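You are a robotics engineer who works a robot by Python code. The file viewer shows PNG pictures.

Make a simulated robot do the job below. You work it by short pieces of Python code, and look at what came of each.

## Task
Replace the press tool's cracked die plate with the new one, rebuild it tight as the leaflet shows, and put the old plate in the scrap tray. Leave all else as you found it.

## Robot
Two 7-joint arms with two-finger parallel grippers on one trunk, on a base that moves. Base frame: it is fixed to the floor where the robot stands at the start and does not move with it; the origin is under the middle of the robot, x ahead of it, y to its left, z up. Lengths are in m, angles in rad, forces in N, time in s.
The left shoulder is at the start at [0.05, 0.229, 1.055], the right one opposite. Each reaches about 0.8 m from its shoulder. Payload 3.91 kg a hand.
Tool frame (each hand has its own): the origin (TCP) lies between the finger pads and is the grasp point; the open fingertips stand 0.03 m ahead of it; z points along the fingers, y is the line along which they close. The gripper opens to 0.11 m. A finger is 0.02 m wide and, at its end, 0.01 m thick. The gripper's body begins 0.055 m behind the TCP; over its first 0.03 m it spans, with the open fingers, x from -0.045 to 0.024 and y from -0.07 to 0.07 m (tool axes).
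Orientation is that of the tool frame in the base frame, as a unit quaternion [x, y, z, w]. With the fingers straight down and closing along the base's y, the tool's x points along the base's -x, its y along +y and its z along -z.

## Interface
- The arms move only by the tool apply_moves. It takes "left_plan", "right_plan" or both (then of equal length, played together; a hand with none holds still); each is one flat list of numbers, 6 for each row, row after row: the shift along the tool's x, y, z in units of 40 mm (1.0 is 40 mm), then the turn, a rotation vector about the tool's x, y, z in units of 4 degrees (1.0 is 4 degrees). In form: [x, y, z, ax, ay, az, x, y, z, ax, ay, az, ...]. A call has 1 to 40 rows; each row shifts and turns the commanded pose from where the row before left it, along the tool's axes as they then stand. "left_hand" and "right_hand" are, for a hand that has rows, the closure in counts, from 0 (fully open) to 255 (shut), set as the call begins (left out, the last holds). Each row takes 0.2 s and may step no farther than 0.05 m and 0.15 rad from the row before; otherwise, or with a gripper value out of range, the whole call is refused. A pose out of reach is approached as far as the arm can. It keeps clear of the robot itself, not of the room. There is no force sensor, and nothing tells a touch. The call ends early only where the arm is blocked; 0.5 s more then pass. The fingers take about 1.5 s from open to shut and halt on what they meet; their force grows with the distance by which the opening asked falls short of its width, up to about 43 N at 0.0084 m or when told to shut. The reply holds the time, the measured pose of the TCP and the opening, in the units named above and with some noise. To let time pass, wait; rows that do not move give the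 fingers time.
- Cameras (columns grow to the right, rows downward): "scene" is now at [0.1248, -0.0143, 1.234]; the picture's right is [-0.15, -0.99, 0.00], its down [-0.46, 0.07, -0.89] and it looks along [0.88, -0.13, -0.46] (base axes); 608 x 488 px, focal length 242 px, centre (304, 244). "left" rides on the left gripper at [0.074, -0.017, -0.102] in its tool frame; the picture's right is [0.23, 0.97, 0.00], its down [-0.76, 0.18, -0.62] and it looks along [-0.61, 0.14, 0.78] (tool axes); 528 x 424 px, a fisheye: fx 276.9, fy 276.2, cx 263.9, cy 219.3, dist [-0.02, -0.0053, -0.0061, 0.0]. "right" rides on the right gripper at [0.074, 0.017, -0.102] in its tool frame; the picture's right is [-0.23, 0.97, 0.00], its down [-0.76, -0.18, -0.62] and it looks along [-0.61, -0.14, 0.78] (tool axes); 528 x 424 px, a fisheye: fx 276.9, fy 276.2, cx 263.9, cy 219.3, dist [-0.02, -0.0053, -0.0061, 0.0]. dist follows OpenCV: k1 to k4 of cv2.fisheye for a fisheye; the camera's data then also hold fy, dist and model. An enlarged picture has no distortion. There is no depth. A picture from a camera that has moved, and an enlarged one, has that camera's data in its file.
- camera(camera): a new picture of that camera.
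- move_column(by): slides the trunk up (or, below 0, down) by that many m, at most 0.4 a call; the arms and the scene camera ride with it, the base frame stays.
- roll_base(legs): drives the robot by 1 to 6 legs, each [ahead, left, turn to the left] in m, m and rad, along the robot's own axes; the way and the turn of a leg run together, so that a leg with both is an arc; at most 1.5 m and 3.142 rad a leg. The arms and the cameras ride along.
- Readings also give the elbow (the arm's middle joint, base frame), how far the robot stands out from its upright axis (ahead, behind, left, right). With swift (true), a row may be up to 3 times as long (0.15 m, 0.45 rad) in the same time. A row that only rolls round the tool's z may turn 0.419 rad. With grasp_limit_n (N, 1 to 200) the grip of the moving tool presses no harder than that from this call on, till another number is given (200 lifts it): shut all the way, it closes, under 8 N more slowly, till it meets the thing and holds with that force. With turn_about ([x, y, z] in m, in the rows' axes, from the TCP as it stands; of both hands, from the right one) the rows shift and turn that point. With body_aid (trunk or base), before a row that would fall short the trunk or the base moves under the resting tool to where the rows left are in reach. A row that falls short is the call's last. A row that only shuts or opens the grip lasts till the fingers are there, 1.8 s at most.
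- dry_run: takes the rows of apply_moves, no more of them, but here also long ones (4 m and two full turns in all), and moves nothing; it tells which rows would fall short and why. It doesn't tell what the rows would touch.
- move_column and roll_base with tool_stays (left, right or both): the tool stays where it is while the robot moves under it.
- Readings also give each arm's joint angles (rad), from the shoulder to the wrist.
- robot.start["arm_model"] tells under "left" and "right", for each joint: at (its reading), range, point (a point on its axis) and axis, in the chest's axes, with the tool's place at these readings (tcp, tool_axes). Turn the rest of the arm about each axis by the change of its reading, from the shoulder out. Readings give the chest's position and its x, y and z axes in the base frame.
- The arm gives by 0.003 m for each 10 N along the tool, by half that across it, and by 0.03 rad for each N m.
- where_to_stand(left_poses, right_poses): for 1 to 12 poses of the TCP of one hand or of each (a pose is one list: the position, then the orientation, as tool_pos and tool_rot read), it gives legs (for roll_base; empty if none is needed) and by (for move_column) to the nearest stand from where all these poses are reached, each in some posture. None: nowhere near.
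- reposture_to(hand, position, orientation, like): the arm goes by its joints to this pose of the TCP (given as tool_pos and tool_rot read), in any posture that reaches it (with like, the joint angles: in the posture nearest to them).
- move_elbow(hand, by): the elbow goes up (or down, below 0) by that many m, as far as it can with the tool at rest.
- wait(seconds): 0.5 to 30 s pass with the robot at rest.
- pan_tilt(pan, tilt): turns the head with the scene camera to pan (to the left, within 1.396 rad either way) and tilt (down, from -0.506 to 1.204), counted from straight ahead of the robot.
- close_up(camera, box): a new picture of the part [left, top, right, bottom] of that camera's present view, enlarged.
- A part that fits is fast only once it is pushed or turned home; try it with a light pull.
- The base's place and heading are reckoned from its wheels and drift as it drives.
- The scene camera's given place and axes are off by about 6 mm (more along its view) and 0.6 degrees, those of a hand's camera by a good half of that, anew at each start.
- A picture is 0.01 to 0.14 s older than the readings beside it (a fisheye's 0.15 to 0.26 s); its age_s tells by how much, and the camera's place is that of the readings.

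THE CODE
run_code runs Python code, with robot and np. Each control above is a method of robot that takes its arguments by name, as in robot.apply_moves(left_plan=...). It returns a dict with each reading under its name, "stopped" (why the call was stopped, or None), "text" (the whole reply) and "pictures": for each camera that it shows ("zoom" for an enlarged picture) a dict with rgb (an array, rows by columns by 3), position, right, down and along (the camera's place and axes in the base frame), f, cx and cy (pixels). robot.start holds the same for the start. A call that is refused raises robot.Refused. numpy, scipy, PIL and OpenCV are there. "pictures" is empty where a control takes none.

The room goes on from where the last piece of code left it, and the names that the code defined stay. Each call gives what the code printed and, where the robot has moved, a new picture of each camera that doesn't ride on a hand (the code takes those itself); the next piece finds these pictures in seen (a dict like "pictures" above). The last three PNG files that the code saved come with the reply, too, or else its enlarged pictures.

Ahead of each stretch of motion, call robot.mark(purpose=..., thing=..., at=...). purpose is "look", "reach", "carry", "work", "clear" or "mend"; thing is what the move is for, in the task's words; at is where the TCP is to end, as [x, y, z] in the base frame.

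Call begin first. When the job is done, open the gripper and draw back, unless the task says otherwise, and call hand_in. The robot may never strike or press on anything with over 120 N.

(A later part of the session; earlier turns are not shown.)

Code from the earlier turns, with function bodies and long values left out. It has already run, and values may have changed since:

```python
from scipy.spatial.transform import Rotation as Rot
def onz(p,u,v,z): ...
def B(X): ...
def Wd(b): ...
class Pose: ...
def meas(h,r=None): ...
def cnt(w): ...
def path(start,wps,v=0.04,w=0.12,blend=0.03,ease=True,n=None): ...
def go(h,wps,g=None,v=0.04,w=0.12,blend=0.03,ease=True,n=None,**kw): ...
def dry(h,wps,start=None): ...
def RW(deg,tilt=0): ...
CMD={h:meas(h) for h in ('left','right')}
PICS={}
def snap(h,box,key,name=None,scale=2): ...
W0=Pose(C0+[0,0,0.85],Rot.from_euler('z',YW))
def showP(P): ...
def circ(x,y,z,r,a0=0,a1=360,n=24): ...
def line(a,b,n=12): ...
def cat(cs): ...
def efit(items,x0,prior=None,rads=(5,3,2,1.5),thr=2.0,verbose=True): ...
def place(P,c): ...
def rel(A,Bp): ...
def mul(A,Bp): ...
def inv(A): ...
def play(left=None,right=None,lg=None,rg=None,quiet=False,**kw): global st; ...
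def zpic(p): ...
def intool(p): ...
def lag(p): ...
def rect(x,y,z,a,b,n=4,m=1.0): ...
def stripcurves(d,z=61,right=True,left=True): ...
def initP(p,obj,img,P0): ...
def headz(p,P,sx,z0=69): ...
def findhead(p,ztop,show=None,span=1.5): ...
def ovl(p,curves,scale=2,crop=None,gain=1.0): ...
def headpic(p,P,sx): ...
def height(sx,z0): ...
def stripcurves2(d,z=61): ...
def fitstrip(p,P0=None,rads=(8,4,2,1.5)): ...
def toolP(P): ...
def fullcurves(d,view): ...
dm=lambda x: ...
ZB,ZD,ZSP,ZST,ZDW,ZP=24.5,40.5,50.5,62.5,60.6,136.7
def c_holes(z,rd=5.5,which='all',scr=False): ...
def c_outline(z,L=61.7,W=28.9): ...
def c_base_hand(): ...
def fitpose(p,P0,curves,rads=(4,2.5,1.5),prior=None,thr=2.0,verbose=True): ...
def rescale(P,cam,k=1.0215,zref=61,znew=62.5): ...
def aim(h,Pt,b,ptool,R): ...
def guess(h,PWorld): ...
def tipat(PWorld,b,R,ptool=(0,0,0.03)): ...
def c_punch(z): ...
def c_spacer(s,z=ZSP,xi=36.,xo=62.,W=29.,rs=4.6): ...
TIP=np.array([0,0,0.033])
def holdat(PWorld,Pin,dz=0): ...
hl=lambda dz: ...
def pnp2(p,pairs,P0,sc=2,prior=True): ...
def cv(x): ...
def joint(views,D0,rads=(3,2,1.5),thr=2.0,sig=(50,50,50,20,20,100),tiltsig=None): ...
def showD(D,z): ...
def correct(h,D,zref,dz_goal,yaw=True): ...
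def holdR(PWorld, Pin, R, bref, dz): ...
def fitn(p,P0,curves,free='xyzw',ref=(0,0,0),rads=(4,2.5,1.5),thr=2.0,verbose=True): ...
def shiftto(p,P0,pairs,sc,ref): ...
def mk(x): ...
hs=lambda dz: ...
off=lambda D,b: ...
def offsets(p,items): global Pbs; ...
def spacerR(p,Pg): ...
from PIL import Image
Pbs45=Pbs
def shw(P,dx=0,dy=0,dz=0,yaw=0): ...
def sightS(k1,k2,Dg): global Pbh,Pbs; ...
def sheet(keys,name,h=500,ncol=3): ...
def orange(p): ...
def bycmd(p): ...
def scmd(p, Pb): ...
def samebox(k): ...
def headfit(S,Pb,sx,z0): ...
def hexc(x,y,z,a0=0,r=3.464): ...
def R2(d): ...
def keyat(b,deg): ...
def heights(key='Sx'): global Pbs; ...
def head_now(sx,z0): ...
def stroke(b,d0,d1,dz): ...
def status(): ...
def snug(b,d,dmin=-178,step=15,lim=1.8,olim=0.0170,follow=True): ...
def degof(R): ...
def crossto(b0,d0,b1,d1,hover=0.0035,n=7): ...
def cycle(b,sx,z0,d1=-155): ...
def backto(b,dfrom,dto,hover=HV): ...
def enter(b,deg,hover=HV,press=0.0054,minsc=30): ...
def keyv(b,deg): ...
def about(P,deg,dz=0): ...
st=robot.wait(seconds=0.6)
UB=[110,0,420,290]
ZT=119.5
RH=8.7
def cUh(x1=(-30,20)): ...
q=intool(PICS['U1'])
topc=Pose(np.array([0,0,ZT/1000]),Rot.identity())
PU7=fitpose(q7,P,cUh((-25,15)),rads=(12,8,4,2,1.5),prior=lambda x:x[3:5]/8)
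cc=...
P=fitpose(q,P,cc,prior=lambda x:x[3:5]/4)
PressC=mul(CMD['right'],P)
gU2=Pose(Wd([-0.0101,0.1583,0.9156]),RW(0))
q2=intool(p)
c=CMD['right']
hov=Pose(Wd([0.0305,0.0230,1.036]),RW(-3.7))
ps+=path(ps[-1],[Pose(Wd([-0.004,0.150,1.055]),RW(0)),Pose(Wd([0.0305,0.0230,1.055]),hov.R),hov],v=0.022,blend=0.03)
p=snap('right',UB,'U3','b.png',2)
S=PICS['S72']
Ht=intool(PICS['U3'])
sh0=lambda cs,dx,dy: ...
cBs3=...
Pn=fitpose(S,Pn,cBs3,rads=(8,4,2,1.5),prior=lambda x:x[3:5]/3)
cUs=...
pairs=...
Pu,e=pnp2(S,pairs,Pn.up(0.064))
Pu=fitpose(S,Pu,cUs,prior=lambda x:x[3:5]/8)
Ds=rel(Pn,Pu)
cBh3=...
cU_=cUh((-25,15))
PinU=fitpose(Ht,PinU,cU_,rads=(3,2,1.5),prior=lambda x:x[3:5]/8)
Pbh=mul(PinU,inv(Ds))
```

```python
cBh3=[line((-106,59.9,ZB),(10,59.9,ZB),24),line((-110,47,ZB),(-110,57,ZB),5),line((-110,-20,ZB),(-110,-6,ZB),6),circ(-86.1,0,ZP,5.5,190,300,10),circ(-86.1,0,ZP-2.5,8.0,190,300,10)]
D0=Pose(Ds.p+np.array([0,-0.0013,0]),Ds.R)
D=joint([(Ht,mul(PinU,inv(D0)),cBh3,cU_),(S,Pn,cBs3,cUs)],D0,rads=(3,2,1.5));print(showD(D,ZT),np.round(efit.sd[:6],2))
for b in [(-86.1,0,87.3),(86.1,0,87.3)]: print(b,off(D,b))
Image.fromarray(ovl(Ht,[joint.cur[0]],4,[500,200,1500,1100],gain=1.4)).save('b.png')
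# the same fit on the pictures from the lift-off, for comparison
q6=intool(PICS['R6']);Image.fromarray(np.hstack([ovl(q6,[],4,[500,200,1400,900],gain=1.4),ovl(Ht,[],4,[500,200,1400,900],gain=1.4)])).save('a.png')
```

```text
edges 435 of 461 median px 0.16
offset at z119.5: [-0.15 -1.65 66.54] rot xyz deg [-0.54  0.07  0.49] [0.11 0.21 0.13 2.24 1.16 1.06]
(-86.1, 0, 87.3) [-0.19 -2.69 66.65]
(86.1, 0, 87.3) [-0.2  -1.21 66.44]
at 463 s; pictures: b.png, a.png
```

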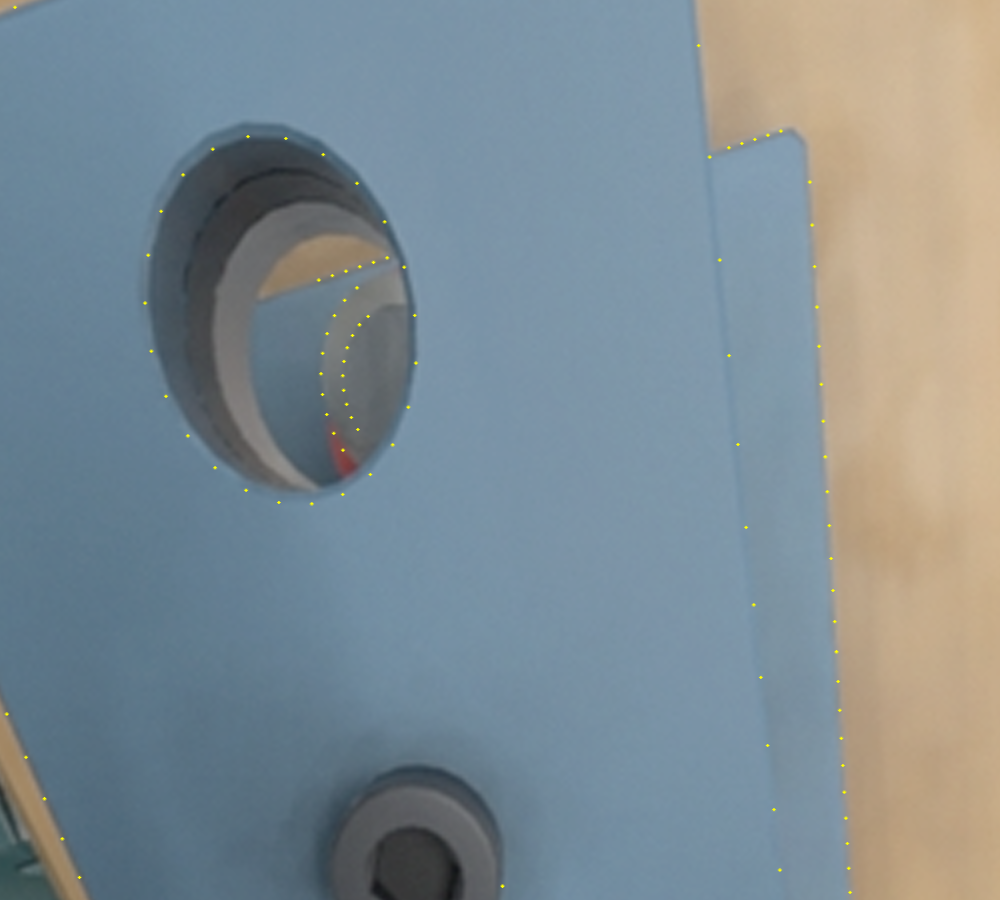

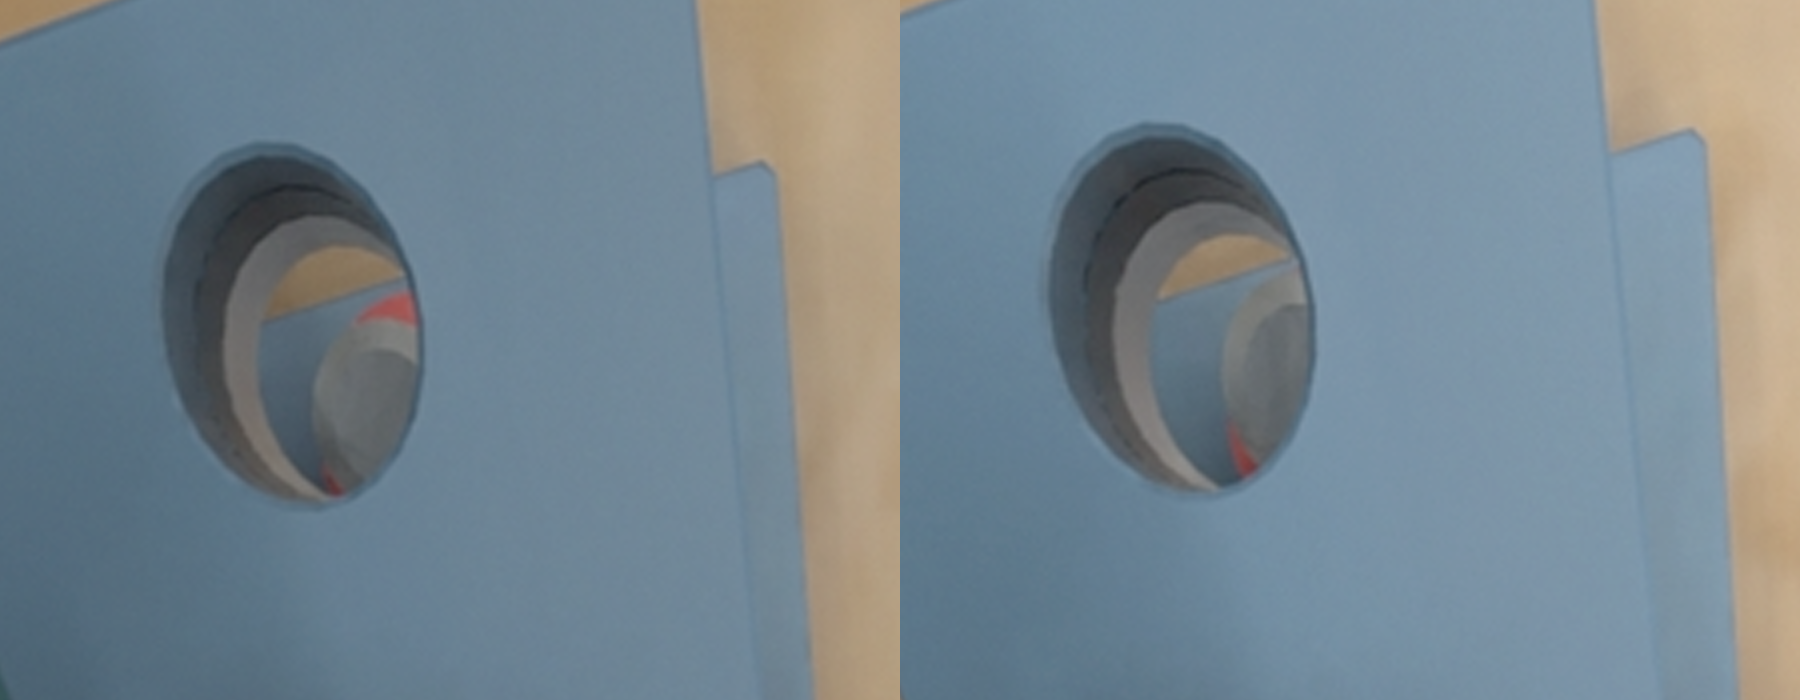

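```python
RP_=Rot.from_euler('z',-3.78,degrees=True)*W0.R
def shp(P,dx=0,dy=0,dz=0,yaw=0,rx=0,ry=0): return Pose(P.p+RP_.apply(np.array([dx,dy,dz])/1000),Rot.from_rotvec(RP_.apply(np.radians([rx,ry,yaw])))*P.R)
c=CMD['right'];g=shp(c,0.15,1.65,-13.5,-0.42,0.4)
ps=path(c,[g],v=0.005);play(right=ps+[ps[-1]]*2)
def sightU(k1,k2,D0):
    global Pn
    Ht=intool(snap('right',UB,k1));S=snap('scene',[235,165,385,305],k2)
    Pn=fitpose(S,Pn,cBs3,rads=(8,4,2,1.5),prior=lambda x:x[3:5]/3,verbose=False)
    Pu=fitpose(S,mul(Pn,D0),cUs,rads=(6,4,2,1.5),prior=lambda x:x[3:5]/8,verbose=False);Ds=rel(Pn,Pu);print('scene only',showD(Ds,ZT))
    Pbh=fitpose(Ht,mul(PinU,inv(Ds)),cBh3,rads=(5,3,2),prior=lambda x:np.r_[x[3:5]/3,x[2]/1],verbose=False)
    D=joint([(Ht,Pbh,cBh3,cU_),(S,Pn,cBs3,cUs)],rel(Pbh,PinU),rads=(4,3,2,1.5));print('joint',showD(D,ZT))
    for b in [(-86.1,0,87.3),(86.1,0,87.3)]: print(b,off(D,b))
    Image.fromarray(ovl(Ht,[joint.cur[0]],4,[500,200,1500,1100],gain=1.4)).save('b.png');Image.fromarray(ovl(S,[joint.cur[1]],2)).save('a.png')
    return D
D=sightU('U4','S73',Pose(np.array([0,0,0.053]),Rot.identity()))
```

```text
right at [0.0318 0.0223 1.0201] err mm [ 1.  -2.4 -2.4] rot err deg [ 0.54 -0.29 -0.12] open 0.0559 q [1.859, 0.721, -1.639, 2.073, -1.325, 1.581, -0.148] t 465.0
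scene only offset at z119.5: [-1.28  0.65 50.81] rot xyz deg [-0.16 -0.39 -0.24]
edges 442 of 461 median px 0.16
joint offset at z119.5: [-1.32 -0.62 51.57] rot xyz deg [-0.13 -0.19 -0.04]
(-86.1, 0, 87.3) [-1.21 -0.63 51.29]
(86.1, 0, 87.3) [-1.21 -0.75 51.86]
at 465 s; pictures: scene, b.png, a.png
```

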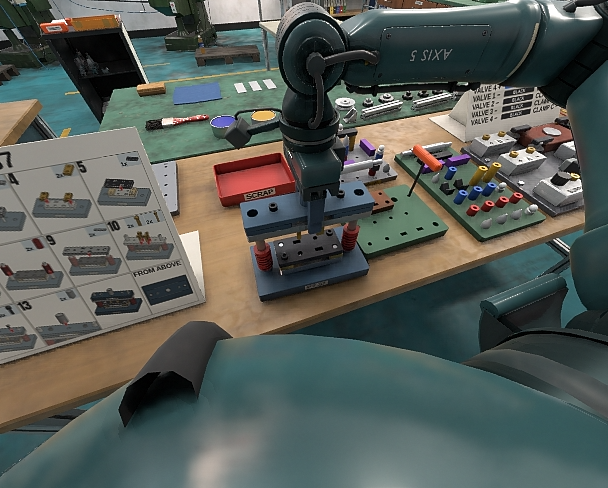

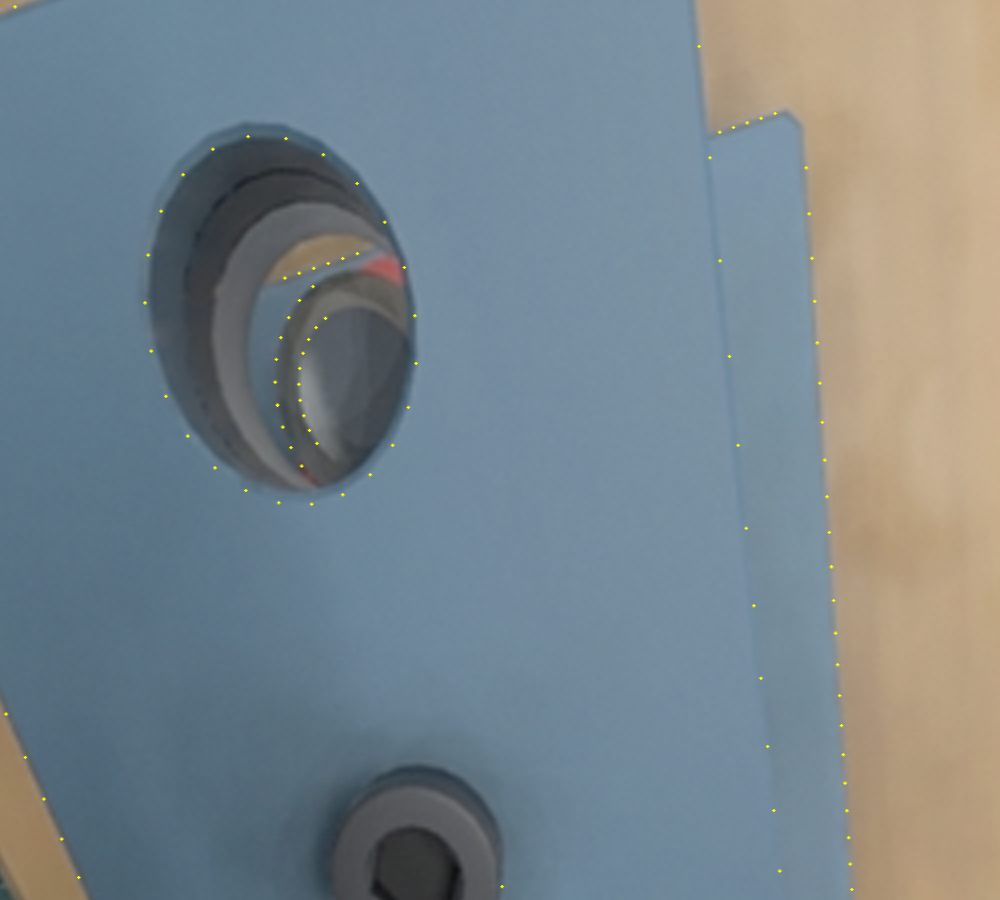

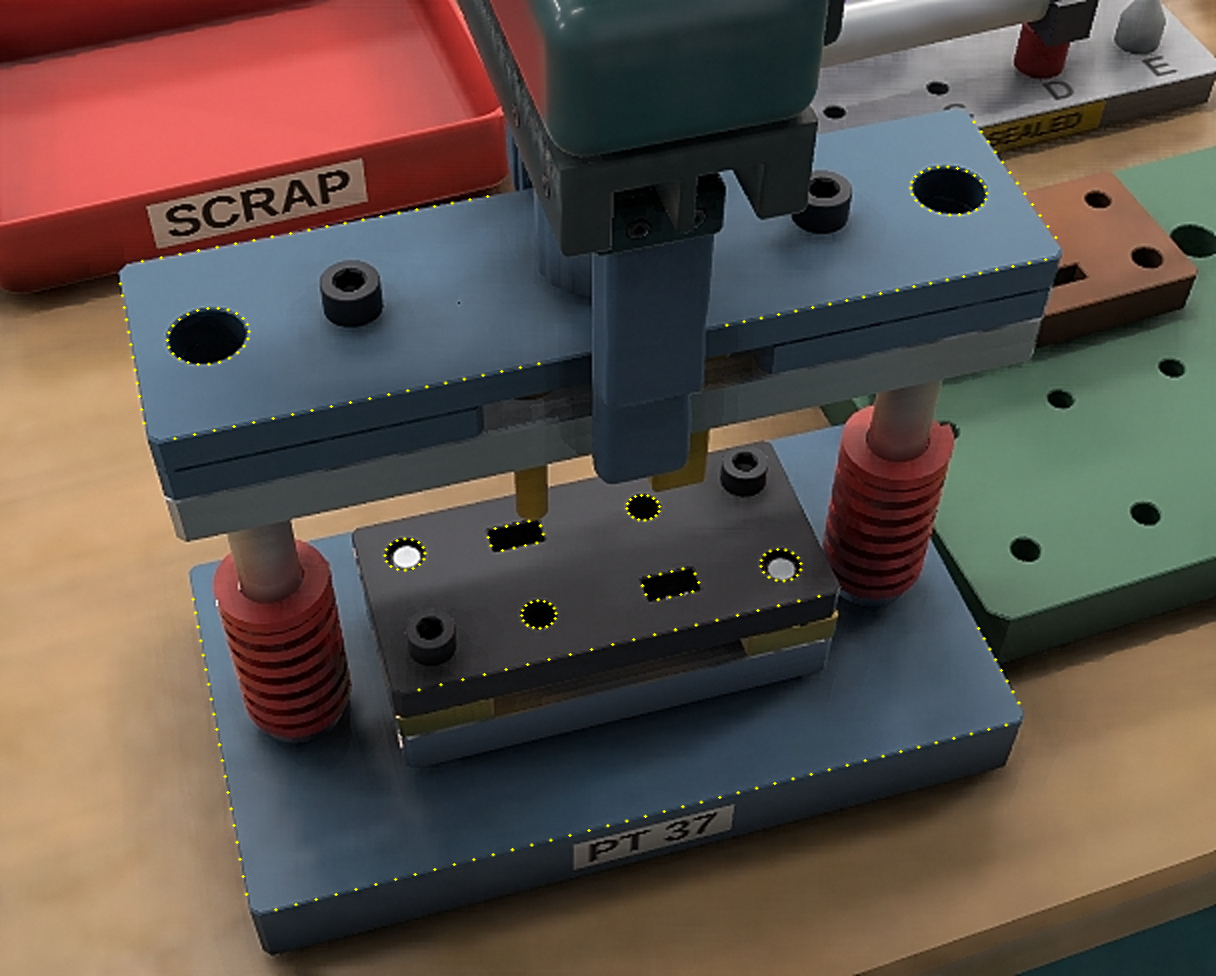

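```python
c=CMD['right'];L0=(meas('right').p[2]-c.p[2])*1000
play(right=[shp(c,1.1,0.6,z) for z in (-0.8,-2.5,-5,-8,-12)],quiet=True)
L=(meas('right').p[2]-CMD['right'].p[2])*1000;print('lag',L0,L)
if L<L0+3:
    ps=path(CMD['right'],[shp(c,1.1,0.6,-41)],v=0.006);play(right=ps+[ps[-1]]*2)
    cBh3=[line((-106,59.9,ZB),(10,59.9,ZB),24),line((-110,42,ZB),(-110,57,ZB),6),circ(-86.1,0,ZP,5.5,n=24)]
    cUs=cUs[2:]
    cU_=[cU_[0]]+cU_[2:]
    cBs3=[line((-106,-59.9,ZB),(106,-59.9,ZB),40),line((-110,-56,ZB),(-110,0,ZB),12),line((110,-56,ZB),(110,-25,ZB),8),circ(-86.1,0,ZP,5.5),circ(86.1,0,ZP,5.5)]+sh0([circ(49,-16,ZST,5.5,n=16),line((-58,-28.9,ZST),(58,-28.9,ZST),20)],-0.3,0.05)
    D=sightU('U5','S74',Pose(np.array([0,0,0.0105]),Rot.identity()))
```

```text
lag -2.3999999999999577 -3.7000000000000366
right at [0.0332 0.0238 0.978 ] err mm [ 1.3 -1.3 -3.5] rot err deg [ 0.54 -0.29 -0.12] open 0.0559 q [1.782, 0.728, -1.695, 2.096, -1.428, 1.513, -0.141] t 468.2
scene only offset at z119.5: [0.04 1.77 9.5 ] rot xyz deg [-0.29 -0.38 -0.19]
edges 335 of 356 median px 0.09
joint offset at z119.5: [0.13 1.83 9.43] rot xyz deg [-0.49 -0.27 -0.1 ]
(-86.1, 0, 87.3) [0.28 1.7  9.03]
(86.1, 0, 87.3) [0.28 1.41 9.84]
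at 468 s; pictures: scene, b.png, a.png
```

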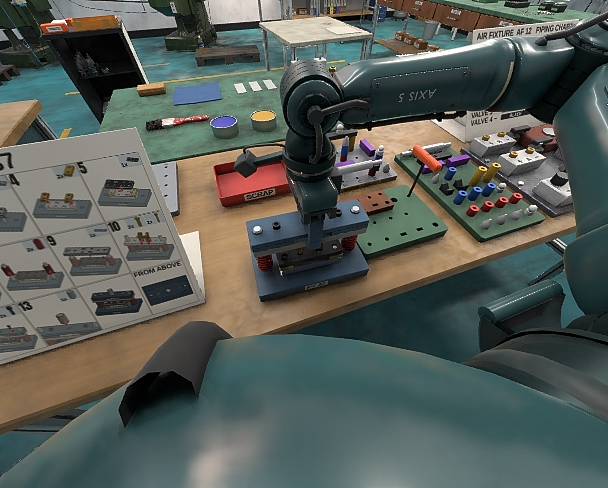

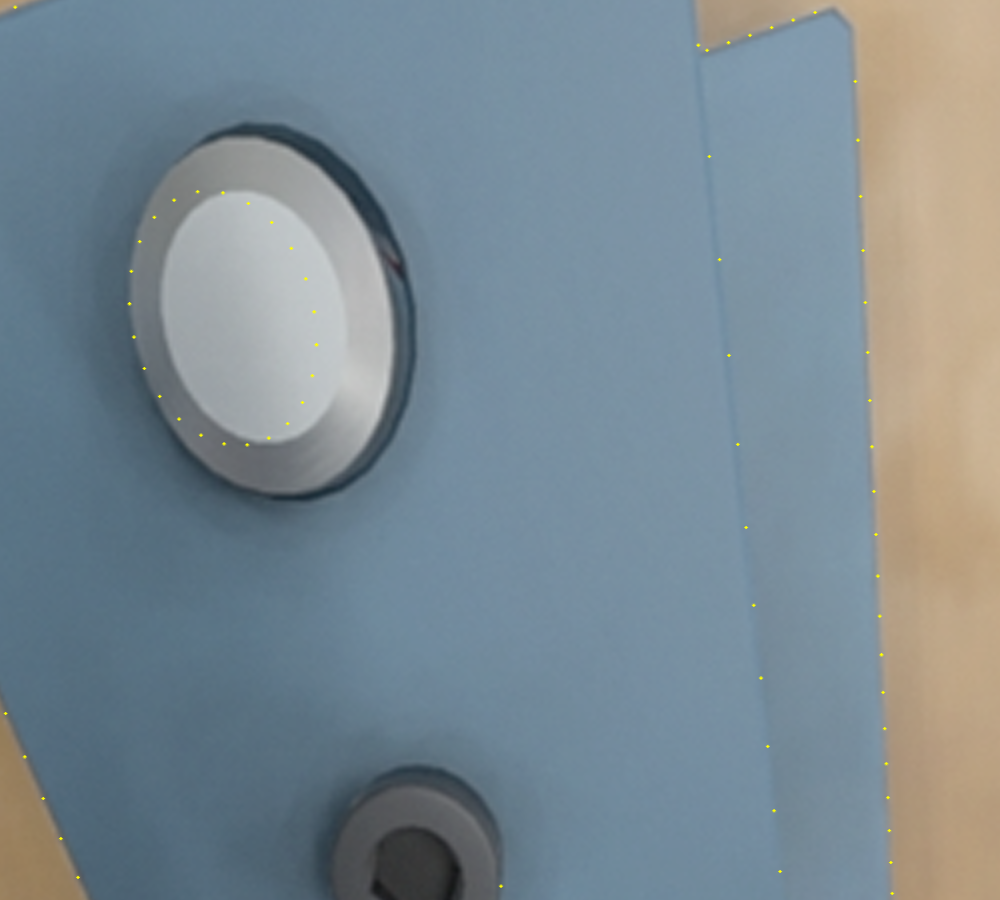

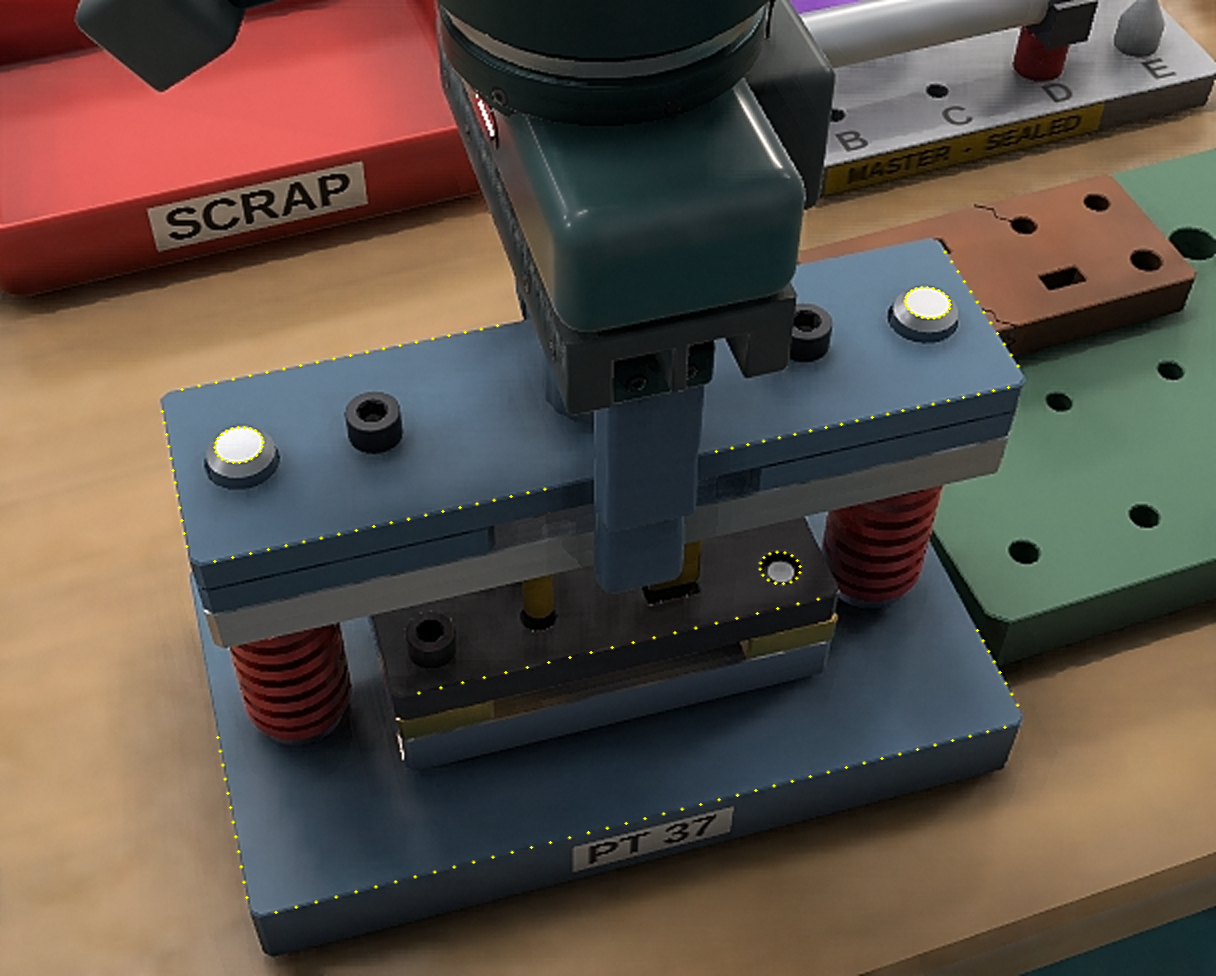

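```python
for k in ['R3','R4','U5']:
    q=intool(PICS[k]);Pin=fitpose(q,PinU,cU_,rads=(8,4,2,1.5),prior=lambda x:x[3:5]/4,verbose=False)
    dz={'R3':0,'R4':5.8,'U5':9.4}[k]
    P0=mul(Pin,inv(Pose(np.array([0,0,dz/1000]),Rot.identity())))
    Pb=fitn(q,P0,cBh3[:2],free='xy',rads=(6,4,2),verbose=False);Pp=fitn(q,P0,[circ(-86.1,0,ZP,5.5,n=24)],free='xyz',rads=(10,6,4,2),verbose=False)
    print(k,'base rel unit',np.round(rel(P0,Pb).p*1000,2),'pillar rel unit',np.round(rel(P0,Pp).p*1000,2),toolP(mul(Pin,topc)))
S=snap('scene',[288,238,338,278],'S75');Image.fromarray(ovl(S,[],2,gain=2.2)).save('a.png')
```

```text
R3 base rel unit [-0.58  0.94  0.  ] pillar rel unit [-0.24 -0.11  0.67] [-0.46 -0.21  3.01] rot [-0.38 -0.28 -0.34]
R4 base rel unit [-1.69  1.95  0.  ] pillar rel unit [ 2.82  3.14 21.9 ] [-0.46 -0.22  3.1 ] rot [-0.39 -0.27 -0.29]
U5 base rel unit [-0.68  0.22  0.  ] pillar rel unit [ 0.1  -0.48 -0.75] [ 0.18 -0.17  1.45] rot [-0.35 -0.46 -0.11]
at 468 s; pictures: a.png
```

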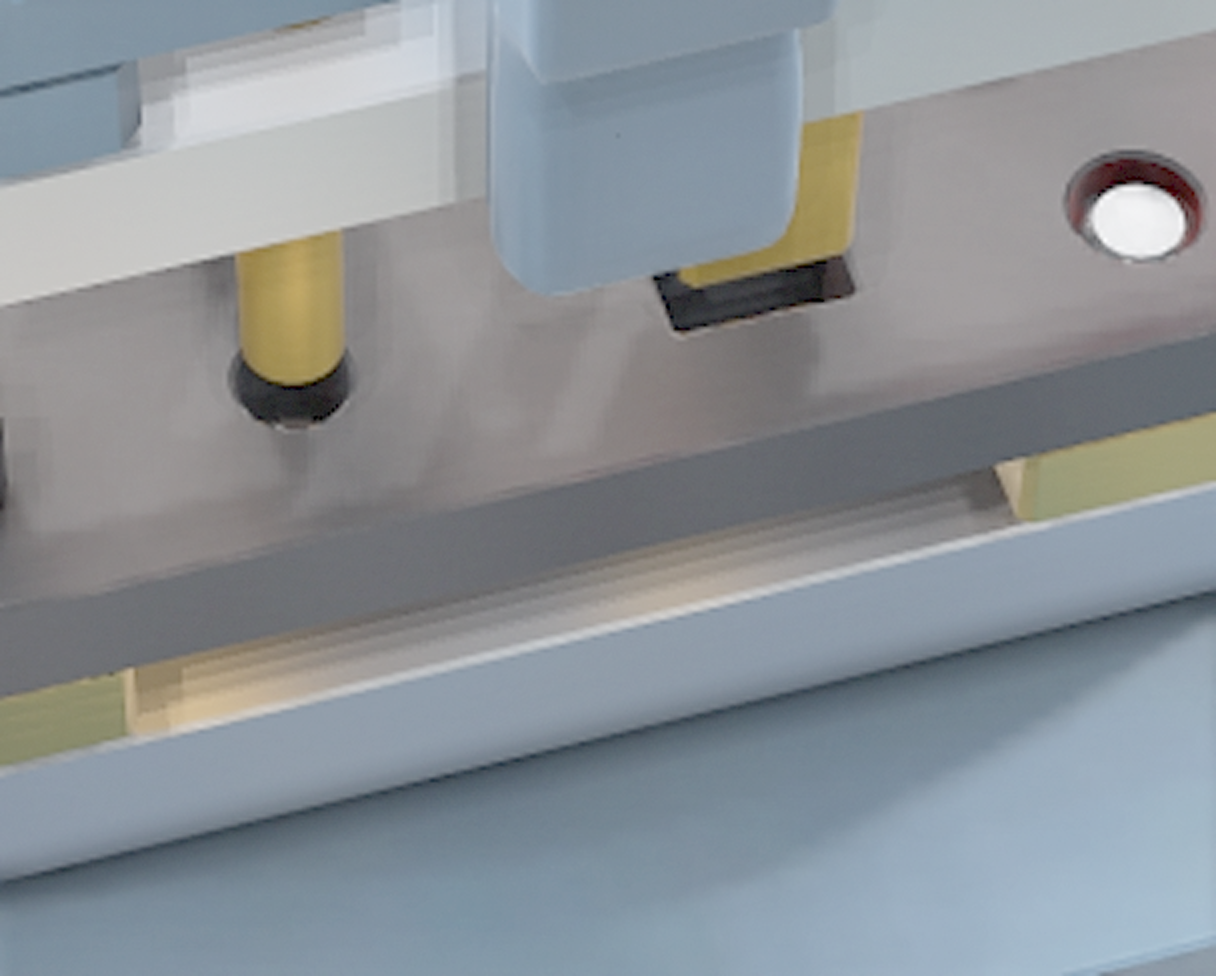

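```python
c=CMD['right']
play(right=[shp(c,-0.2,-0.5,z) for z in (-1,-3,-5.5,-8,-10.5,-12,-12,-12)])
def seat(k1,k2):
    global Pn
    q=intool(snap('right',UB,k1));S=snap('scene',[235,165,385,305],k2,'a.png',2)
    Pn=fitpose(S,Pn,cBs3,rads=(8,4,2,1.5),prior=lambda x:x[3:5]/3,verbose=False)
    best=None
    for dz in (0,2,4,6):
        Pu=fitn(S,Pn.up(dz/1000),cUs,free='xzw',rads=(4,2,1.5),verbose=False);n=sum(e[2].sum() for e in efit.E);sc=(np.abs(efit.s.fun[:n])<1.5).sum()
        if best is None or sc>best[0]: best=(sc,Pu)
    print('scene: top plate',showD(rel(Pn,best[1]),ZT),'press',showP(Pn))
    Image.fromarray(np.hstack([ovl(PICS['R3'],[],1.5),ovl(q,[],1.5)])).save('b.png')
    S=snap('scene',[288,238,338,278],'S76');Image.fromarray(ovl(S,[],2,gain=2.2)).save('c.png')
seat('U6','S77')
```

```text
right at [0.0324 0.0237 0.969 ] err mm [ 0.7 -1.  -0.5] rot err deg [ 0.36 -0.11 -0.23] open 0.0559 q [1.784, 0.73, -1.716, 2.103, -1.438, 1.491, -0.14] t 470.1
scene: top plate offset at z119.5: [ 0.04 -0.   -0.47] rot xyz deg [-0.   -0.    0.13] press [ 30.62  18.31 850.59] zyx [-3.73 -0.13 -0.4 ]
at 470 s; pictures: scene, a.png, b.png, c.png
```

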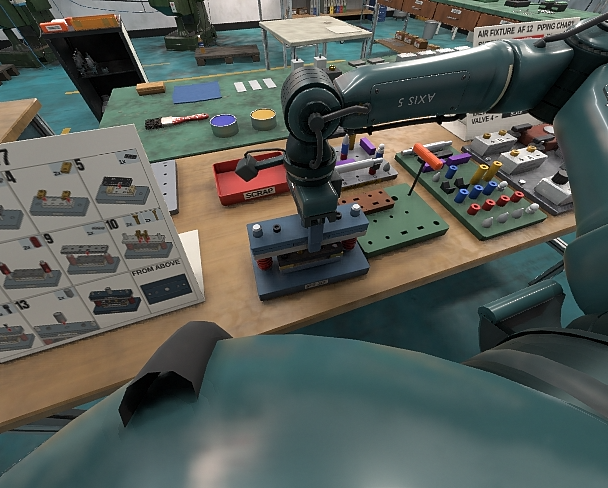

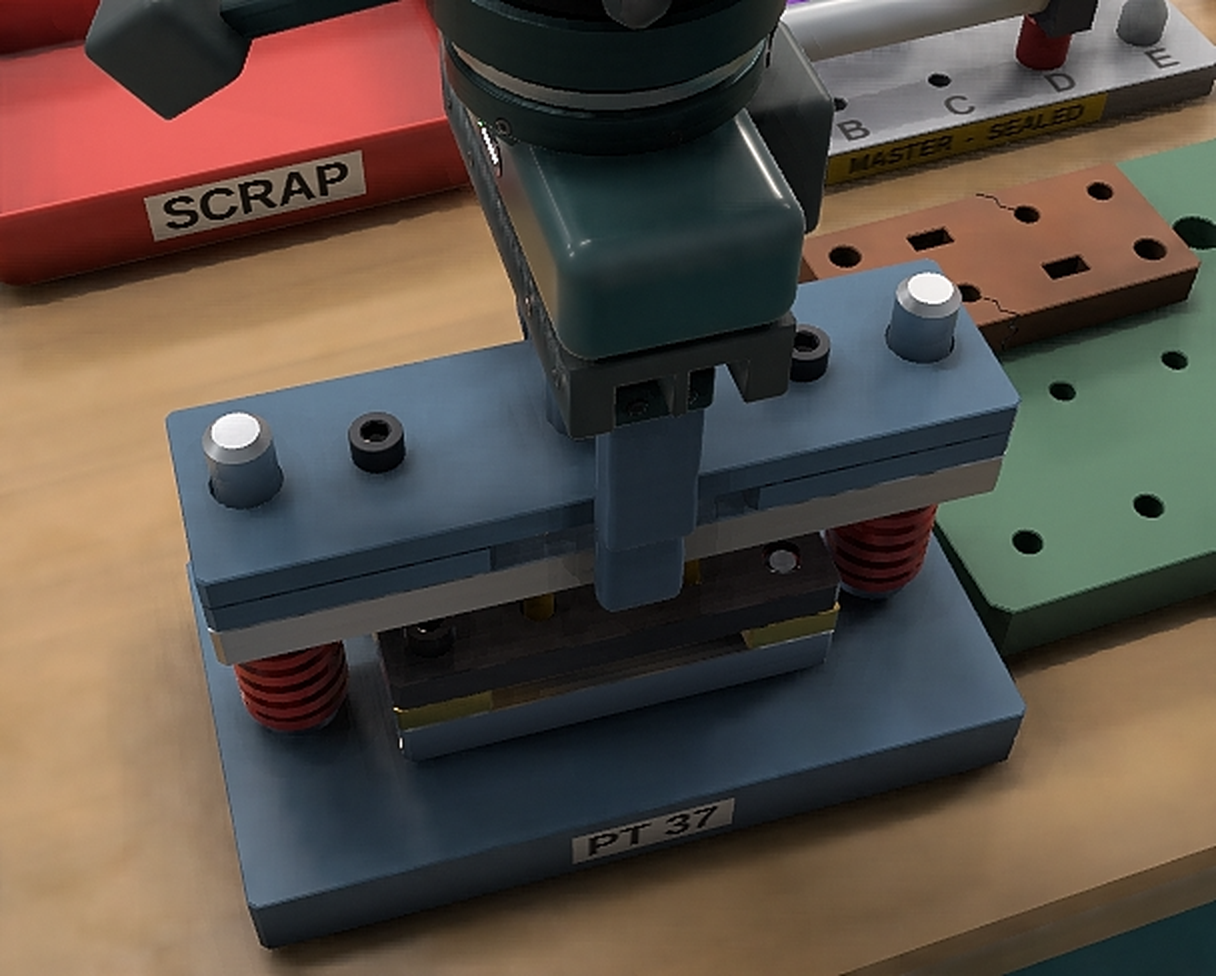

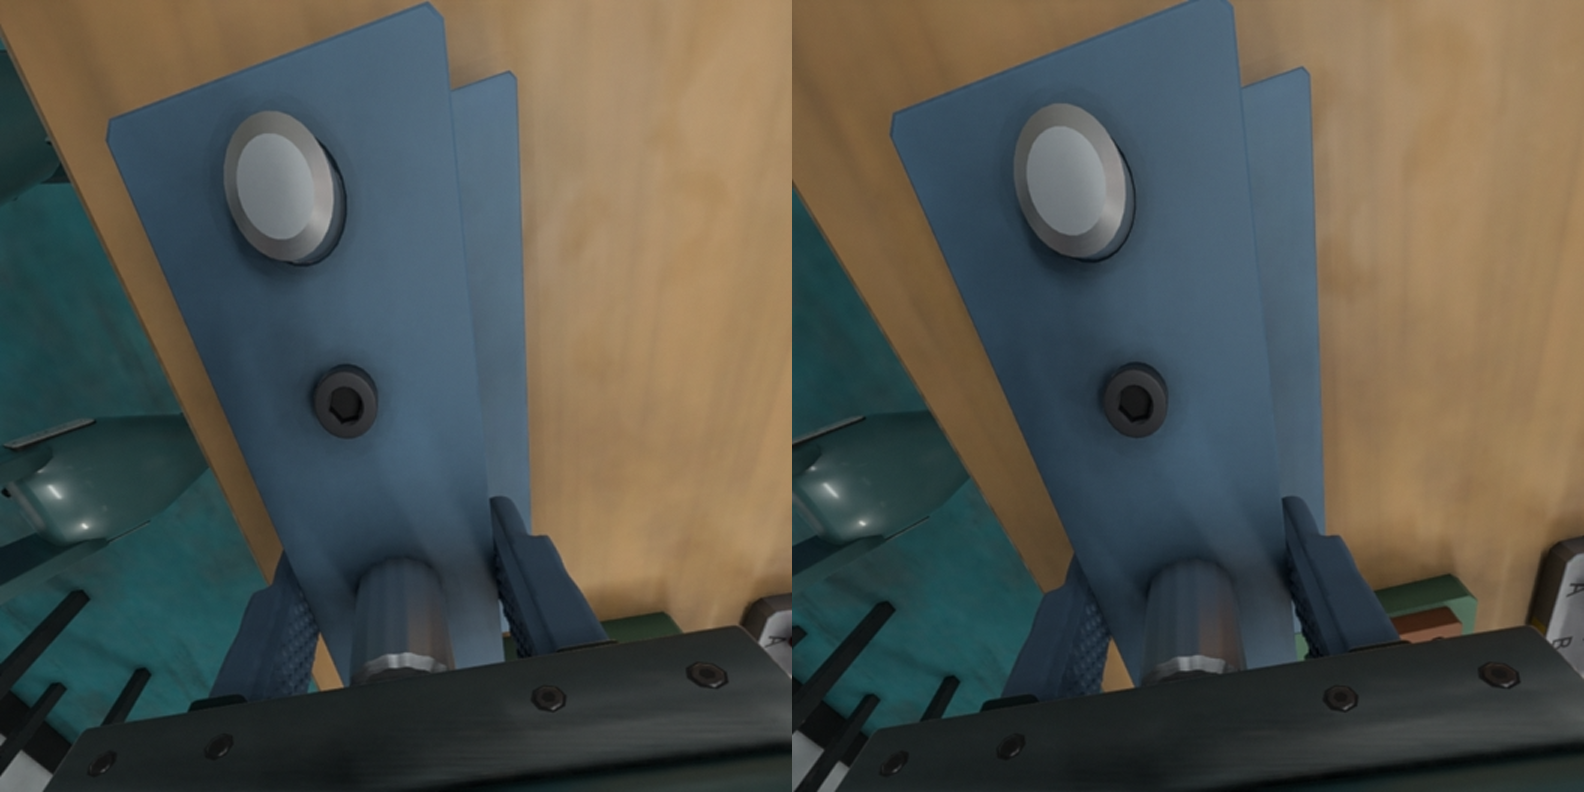

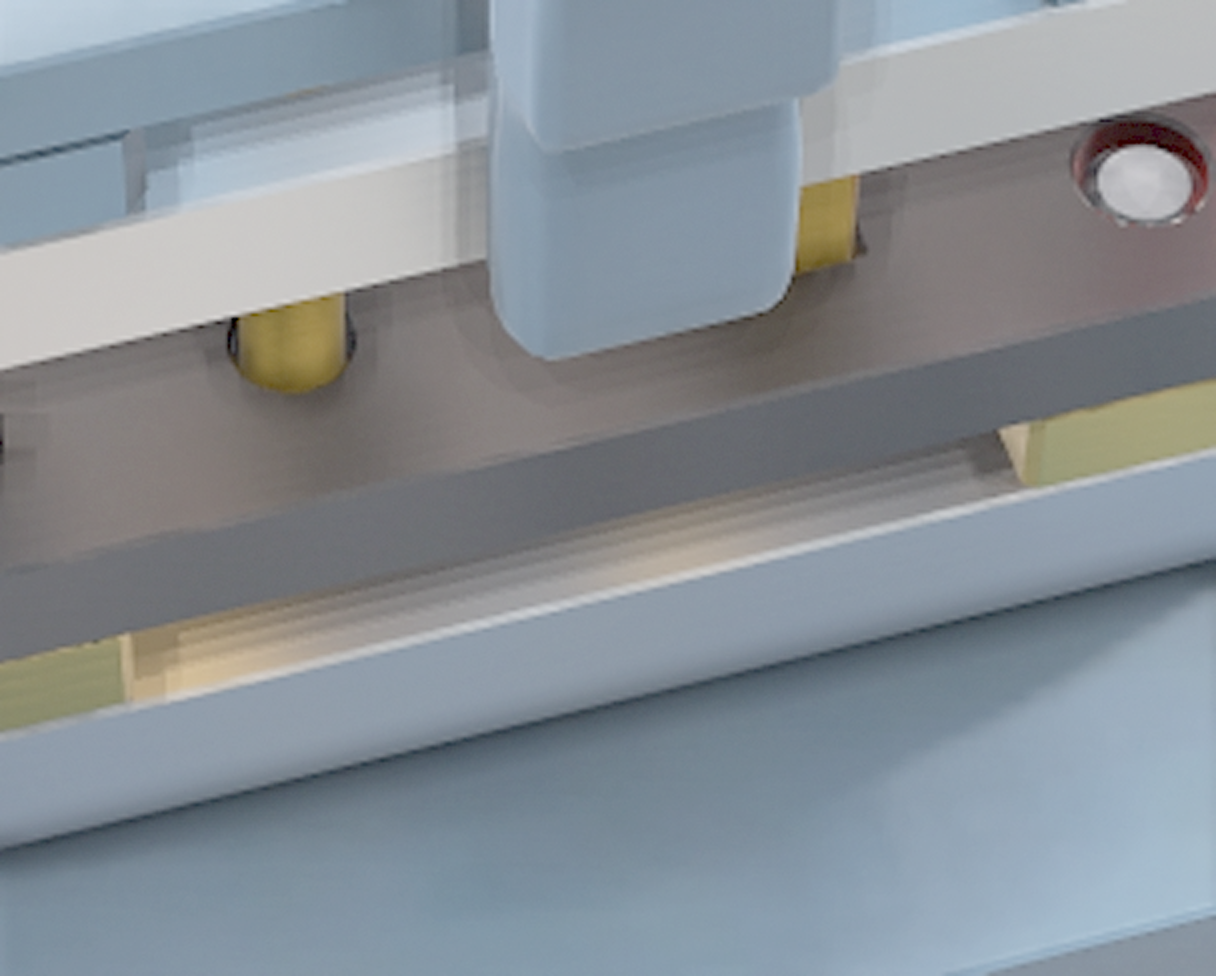

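```python
S=snap('scene',[195,135,405,265],'S78','a.png',2)
Sc=scmd(S,Pbs45)
print(Sc['rgb'].shape)
```

```text
(488, 608, 3)
at 470 s; pictures: a.png
```

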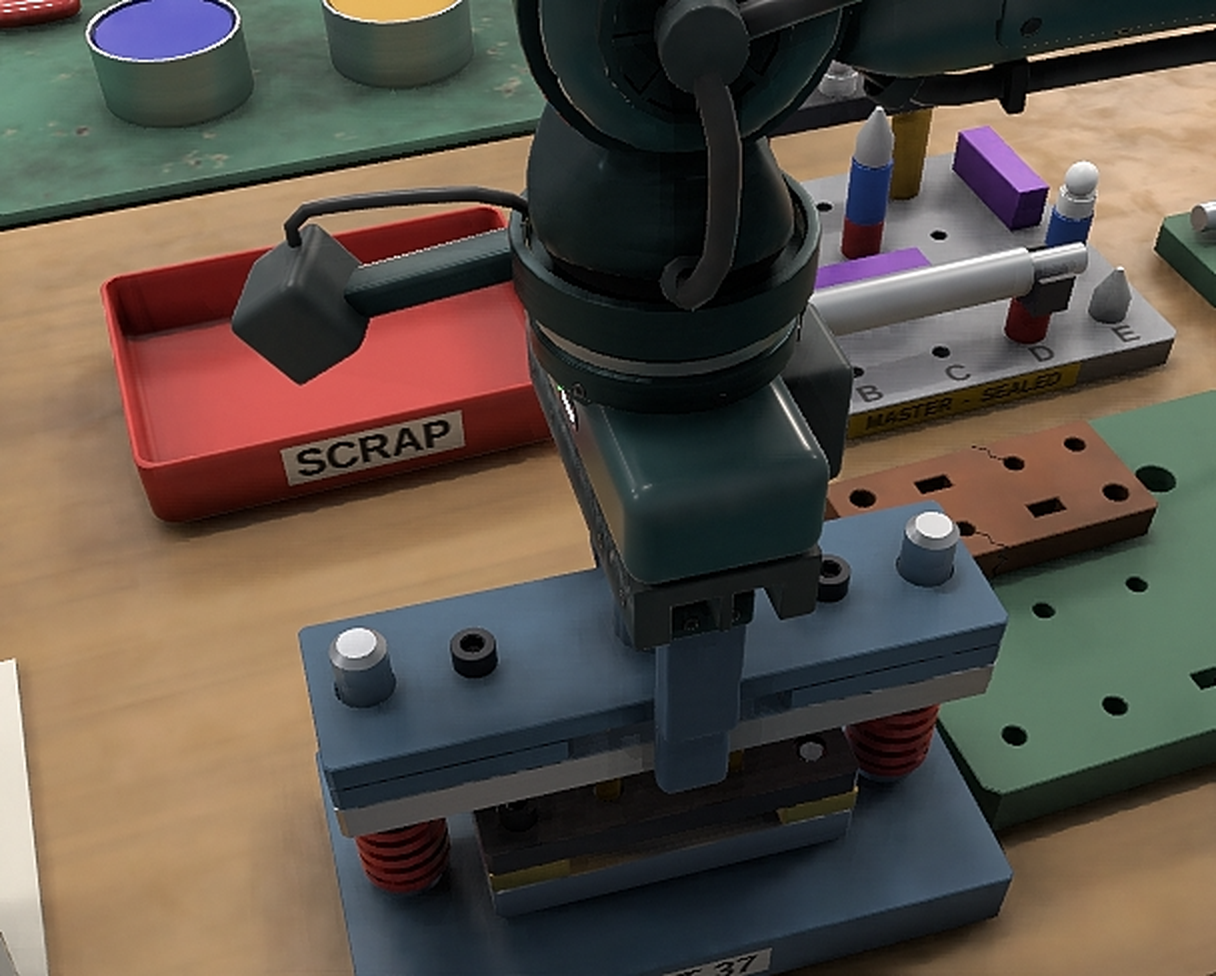

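```python
Sc=scmd(PICS['S78'],Pbs45);S71=scmd(PICS['S71'],Pbs45)
print('bottom FL',B(onz(Sc,165/2,521/2,0.8445)),'bottom front',B(onz(Sc,400/2,474/2,0.8445)))
for z in (0.875,0.88,0.885):
    print(z,[B(onz(Sc,u/2,v/2,z))[:2] for u,v in [(101,282),(137,466),(500,205),(400,413)]],B(onz(S71,850/2,145/2,z))[:2])
print('floor back',B(onz(Sc,135/2,338/2,0.848)),B(onz(Sc,450/2,287/2,0.848)))
print('shoulder', B(np.array(st['chest position'])+np.array(st['chest axes'][1])*(-0.229)+np.array(st['chest axes'][0])*0.05))
c=CMD['right']
via=[c.up(0.08),Pose(Wd([0.21,0.114,1.03]),RW(0))]
for deg,tilt in [(0,0),(-180,0)]:
  for x,y in [(0.0,0.30),(0.0,0.32),(-0.01,0.325)]:
    R=RW(deg,tilt);w=[Pose(Wd([0.21,0.114,1.03]),RW(deg/2))] if deg else []
    print(deg,tilt,x,y,dry('right',via+w+[Pose(Wd([x,y,0.97]),R),Pose(Wd([x,y,0.885]),R)])[:300])
```

```text
bottom FL [-0.1088  0.2581  0.8445] bottom front [-0.0036  0.2534  0.8445]
0.875 [array([-0.1115,  0.4047]), array([-0.1123,  0.2603]), array([0.0903, 0.4047]), array([0.0014, 0.2569])] [0.088  0.2604]
0.88 [array([-0.1109,  0.3963]), array([-0.1117,  0.2538]), array([0.0882, 0.3963]), array([0.0006, 0.2504])] [0.086 0.254]
0.885 [array([-0.1104,  0.388 ]), array([-0.1112,  0.2473]), array([0.0862, 0.388 ]), array([-0.0003,  0.2439])] [0.084  0.2475]
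floor back [-0.104   0.3944  0.848 ] [0.055  0.3833 0.848 ]
shoulder [ 0.1299 -0.2997  1.1321]
0 0 0.0 0.3 right hand would fall short: row 4 (row 4: the arm is stretched; short by 0.032 m and 0.0 rad; the last pose is in reach with the trunk moved by -0.05 m; with body_aid the robot looks for a place from which the rows are in reach)
0 0 0.0 0.32 right hand would fall short: row 3, 4 (row 3: the arm is stretched; short by 0.026 m and 0.0 rad; no clear posture reaches the last pose from here; it does with the base 0.1 m ahead and 0.0 to the left; it does with the tool turned by [0.524, 0.087, 0.0] rad about the base axes; with body_aid the ro
0 0 -0.01 0.325 right hand would fall short: row 3, 4 (row 3: the arm is stretched; short by 0.034 m and 0.0 rad; no clear posture reaches the last pose from here; it does with the base 0.1 m ahead and 0.0 to the left; it does with the tool turned by [0.524, 0.087, 0.0] rad about the base axes; with body_aid the ro
-180 0 0.0 0.3 right hand would fall short: row 5 (row 5: the arm is stretched; short by 0.022 m and 0.0 rad; the last pose is in reach with the trunk moved by -0.05 m; with body_aid the robot looks for a place from which the rows are in reach)
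-180 0 0.0 0.32 right hand would fall short: row 4, 5 (row 4: the arm is stretched; short by 0.025 m and 0.14 rad; no clear posture reaches the last pose from here; it does with the base 0.1 m ahead and 0.0 to the left; it does with the tool turned by [0.419, -0.314, 0.0] rad about the base axes; with body_aid the 
-180 0 -0.01 0.325 right hand would fall short: row 4, 5 (row 4: the arm is stretched; short by 0.034 m and 0.175 rad; no clear posture reaches the last pose from here; it does with the base 0.1 m ahead and 0.0 to the left; it does with the tool turned by [0.419, -0.314, 0.0] rad about the base axes; with body_aid the
at 470 s; pictures: scene
```

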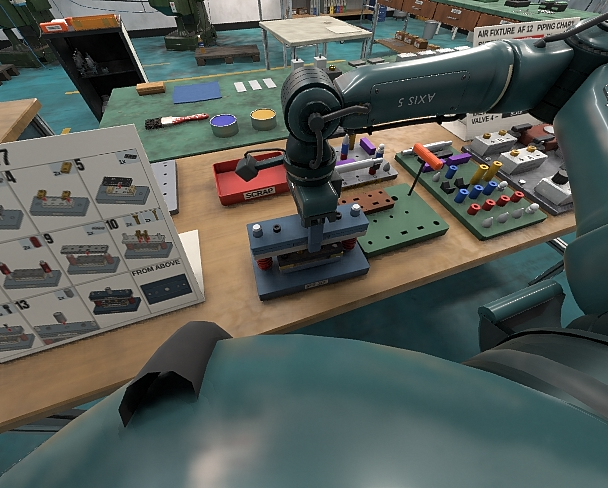

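```python
def tipP(b,R): return Pose(Wd(b)-R.apply(TIP),R)
import re
for deg,tilt,x,y in [(-20,15,0.0,0.318),(-25,15,0.0,0.320),(-30,15,0.0,0.322),(-25,18,0.0,0.320),(-30,18,0.0,0.322),(-25,20,0.0,0.320),(-30,20,0.003,0.322),(-30,25,0.0,0.322)]:
    R=RW(deg,tilt)
    t=dry('right',[c.up(0.08),tipP([0.21,0.114,0.97],RW(0,tilt)),tipP([x,y,0.915],R),tipP([x,y,0.856],R)])
    print(deg,tilt,x,y,t[:190])
print(np.round(B(Wd([0,0,0])+RW(0,20).apply([0,0,-1])),3))
```

```text
-20 15 0.0 0.318 every row is in reach
-25 15 0.0 0.32 every row is in reach
-30 15 0.0 0.322 every row is in reach
-25 18 0.0 0.32 every row is in reach
-30 18 0.0 0.322 every row is in reach
-25 20 0.0 0.32 every row is in reach
-30 20 0.003 0.322 every row is in reach
-30 25 0.0 0.322 every row is in reach
[0.342 0.    0.94 ]
at 470 s; pictures: scene
```

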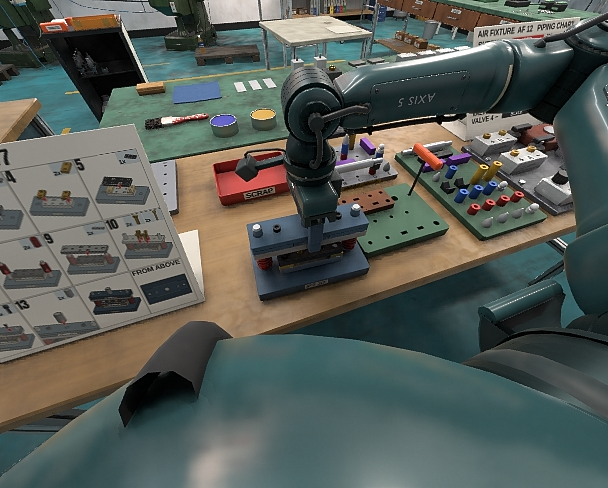

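```python
for deg,tilt,x,y in [(-20,15,0.0,0.33),(-20,15,0.0,0.34),(-25,15,-0.005,0.335),(-25,15,-0.005,0.345),(-20,12,0.0,0.325),(-25,12,0.0,0.325),(-25,12,0.0,0.335)]:
    R=RW(deg,tilt)
    t=dry('right',[c.up(0.08),tipP([0.21,0.114,0.97],RW(0,tilt)),tipP([x,y,0.915],R),tipP([x,y,0.852],R)])
    print(deg,tilt,x,y,t[:130])
S=PICS['S78']
pairs=[((-49,16,ZD),(862,498)),((-18,14,ZD),(932,484)),((19,14,ZD),(1014,463)),((49,16,ZD),(1074,443)),((49,-16,ZD),(1115,492)),((18,-14,ZD),(1044,507))]
P0=Pose(Wd([0.21,0.114,0.8441]),W0.R)
P,e=shiftto(Sc,P0,pairs,2,(0,0,0));print(showP(P),e)
print('key handle',[B(onz(scmd(PICS['S70'],Pbs45),716/2,324/2,0.9858))])
```

```text
-20 15 0.0 0.33 right hand would fall short: row 3, 4 (row 3: the arm is stretched; short by 0.003 m and 0.0 rad; no clear posture reaches the las
-20 15 0.0 0.34 right hand would fall short: row 3, 4 (row 3: the arm is stretched; short by 0.016 m and 0.017 rad; no clear posture reaches the l
-25 15 -0.005 0.335 right hand would fall short: row 3, 4 (row 3: the arm is stretched; short by 0.005 m and 0.0 rad; no clear posture reaches the las
-25 15 -0.005 0.345 right hand would fall short: row 3, 4 (row 3: joint 4 at its end (1 is at the shoulder); short by 0.018 m and 0.017 rad; no clear 
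-20 12 0.0 0.325 right hand would fall short: row 3, 4 (row 3: the arm is stretched; short by 0.004 m and 0.0 rad; no clear posture reaches the las
-25 12 0.0 0.325 right hand would fall short: row 4 (row 4: the arm is stretched; short by 0.02 m and 0.0 rad; the last pose is in reach with the t
-25 12 0.0 0.335 right hand would fall short: row 3, 4 (row 3: the arm is stretched; short by 0.012 m and 0.017 rad; no clear posture reaches the l
[211.61 111.96 844.1 ] zyx [ 0.15  0.   -0.  ] 1.3
key handle [array([0.338 , 0.108 , 0.9858])]
at 470 s; pictures: scene
```

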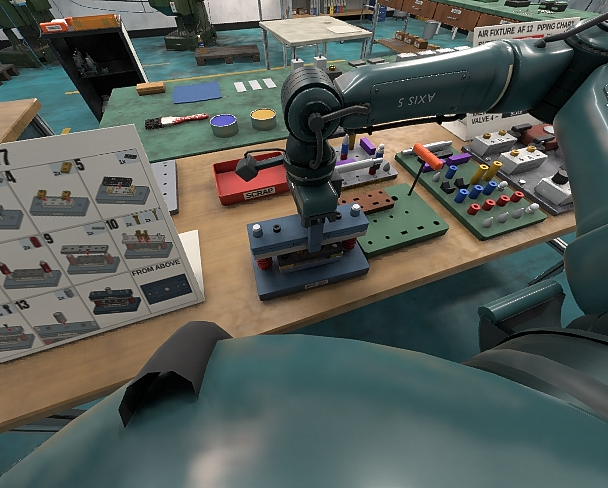

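```python
c=CMD['right'];up1=c.up(0.088)
robot.mark(purpose='clear',thing='upper unit',at=[float(x) for x in up1.p])
play(right=[c],rg=cnt(0.078),quiet=True)
RO=RW(0,17)
gO=tipP([0.2075,0.1150,0.8735+0.0045],RO)
hO=Pose(gO.p-RO.apply([0,0,0.035]),RO)
robot.mark(purpose='reach',thing='cracked die plate',at=[float(x) for x in gO.p])
ps=path(c,[up1,Pose(Wd([0.12,0.075,1.062]),RW(-2,6)),Pose(Wd([0.222,0.115,1.0]),RW(0,14)),hO],v=0.035,blend=0.02)
play(right=ps+[ps[-1]]*2)
p=snap('right',[130,20,400,290],'O1','b.png',2)
S=snap('scene',[235,175,385,305],'S79','a.png',2)
```

```text
right at [0.2298 0.1137 0.9397] err mm [ 2.4 -1.3 -3.3] rot err deg [ 0.26 -0.02 -0.03] open 0.078 q [1.63, 1.173, -1.679, 1.653, -1.285, 1.386, -1.119] t 474.8
at 475 s; pictures: scene, b.png, a.png
```

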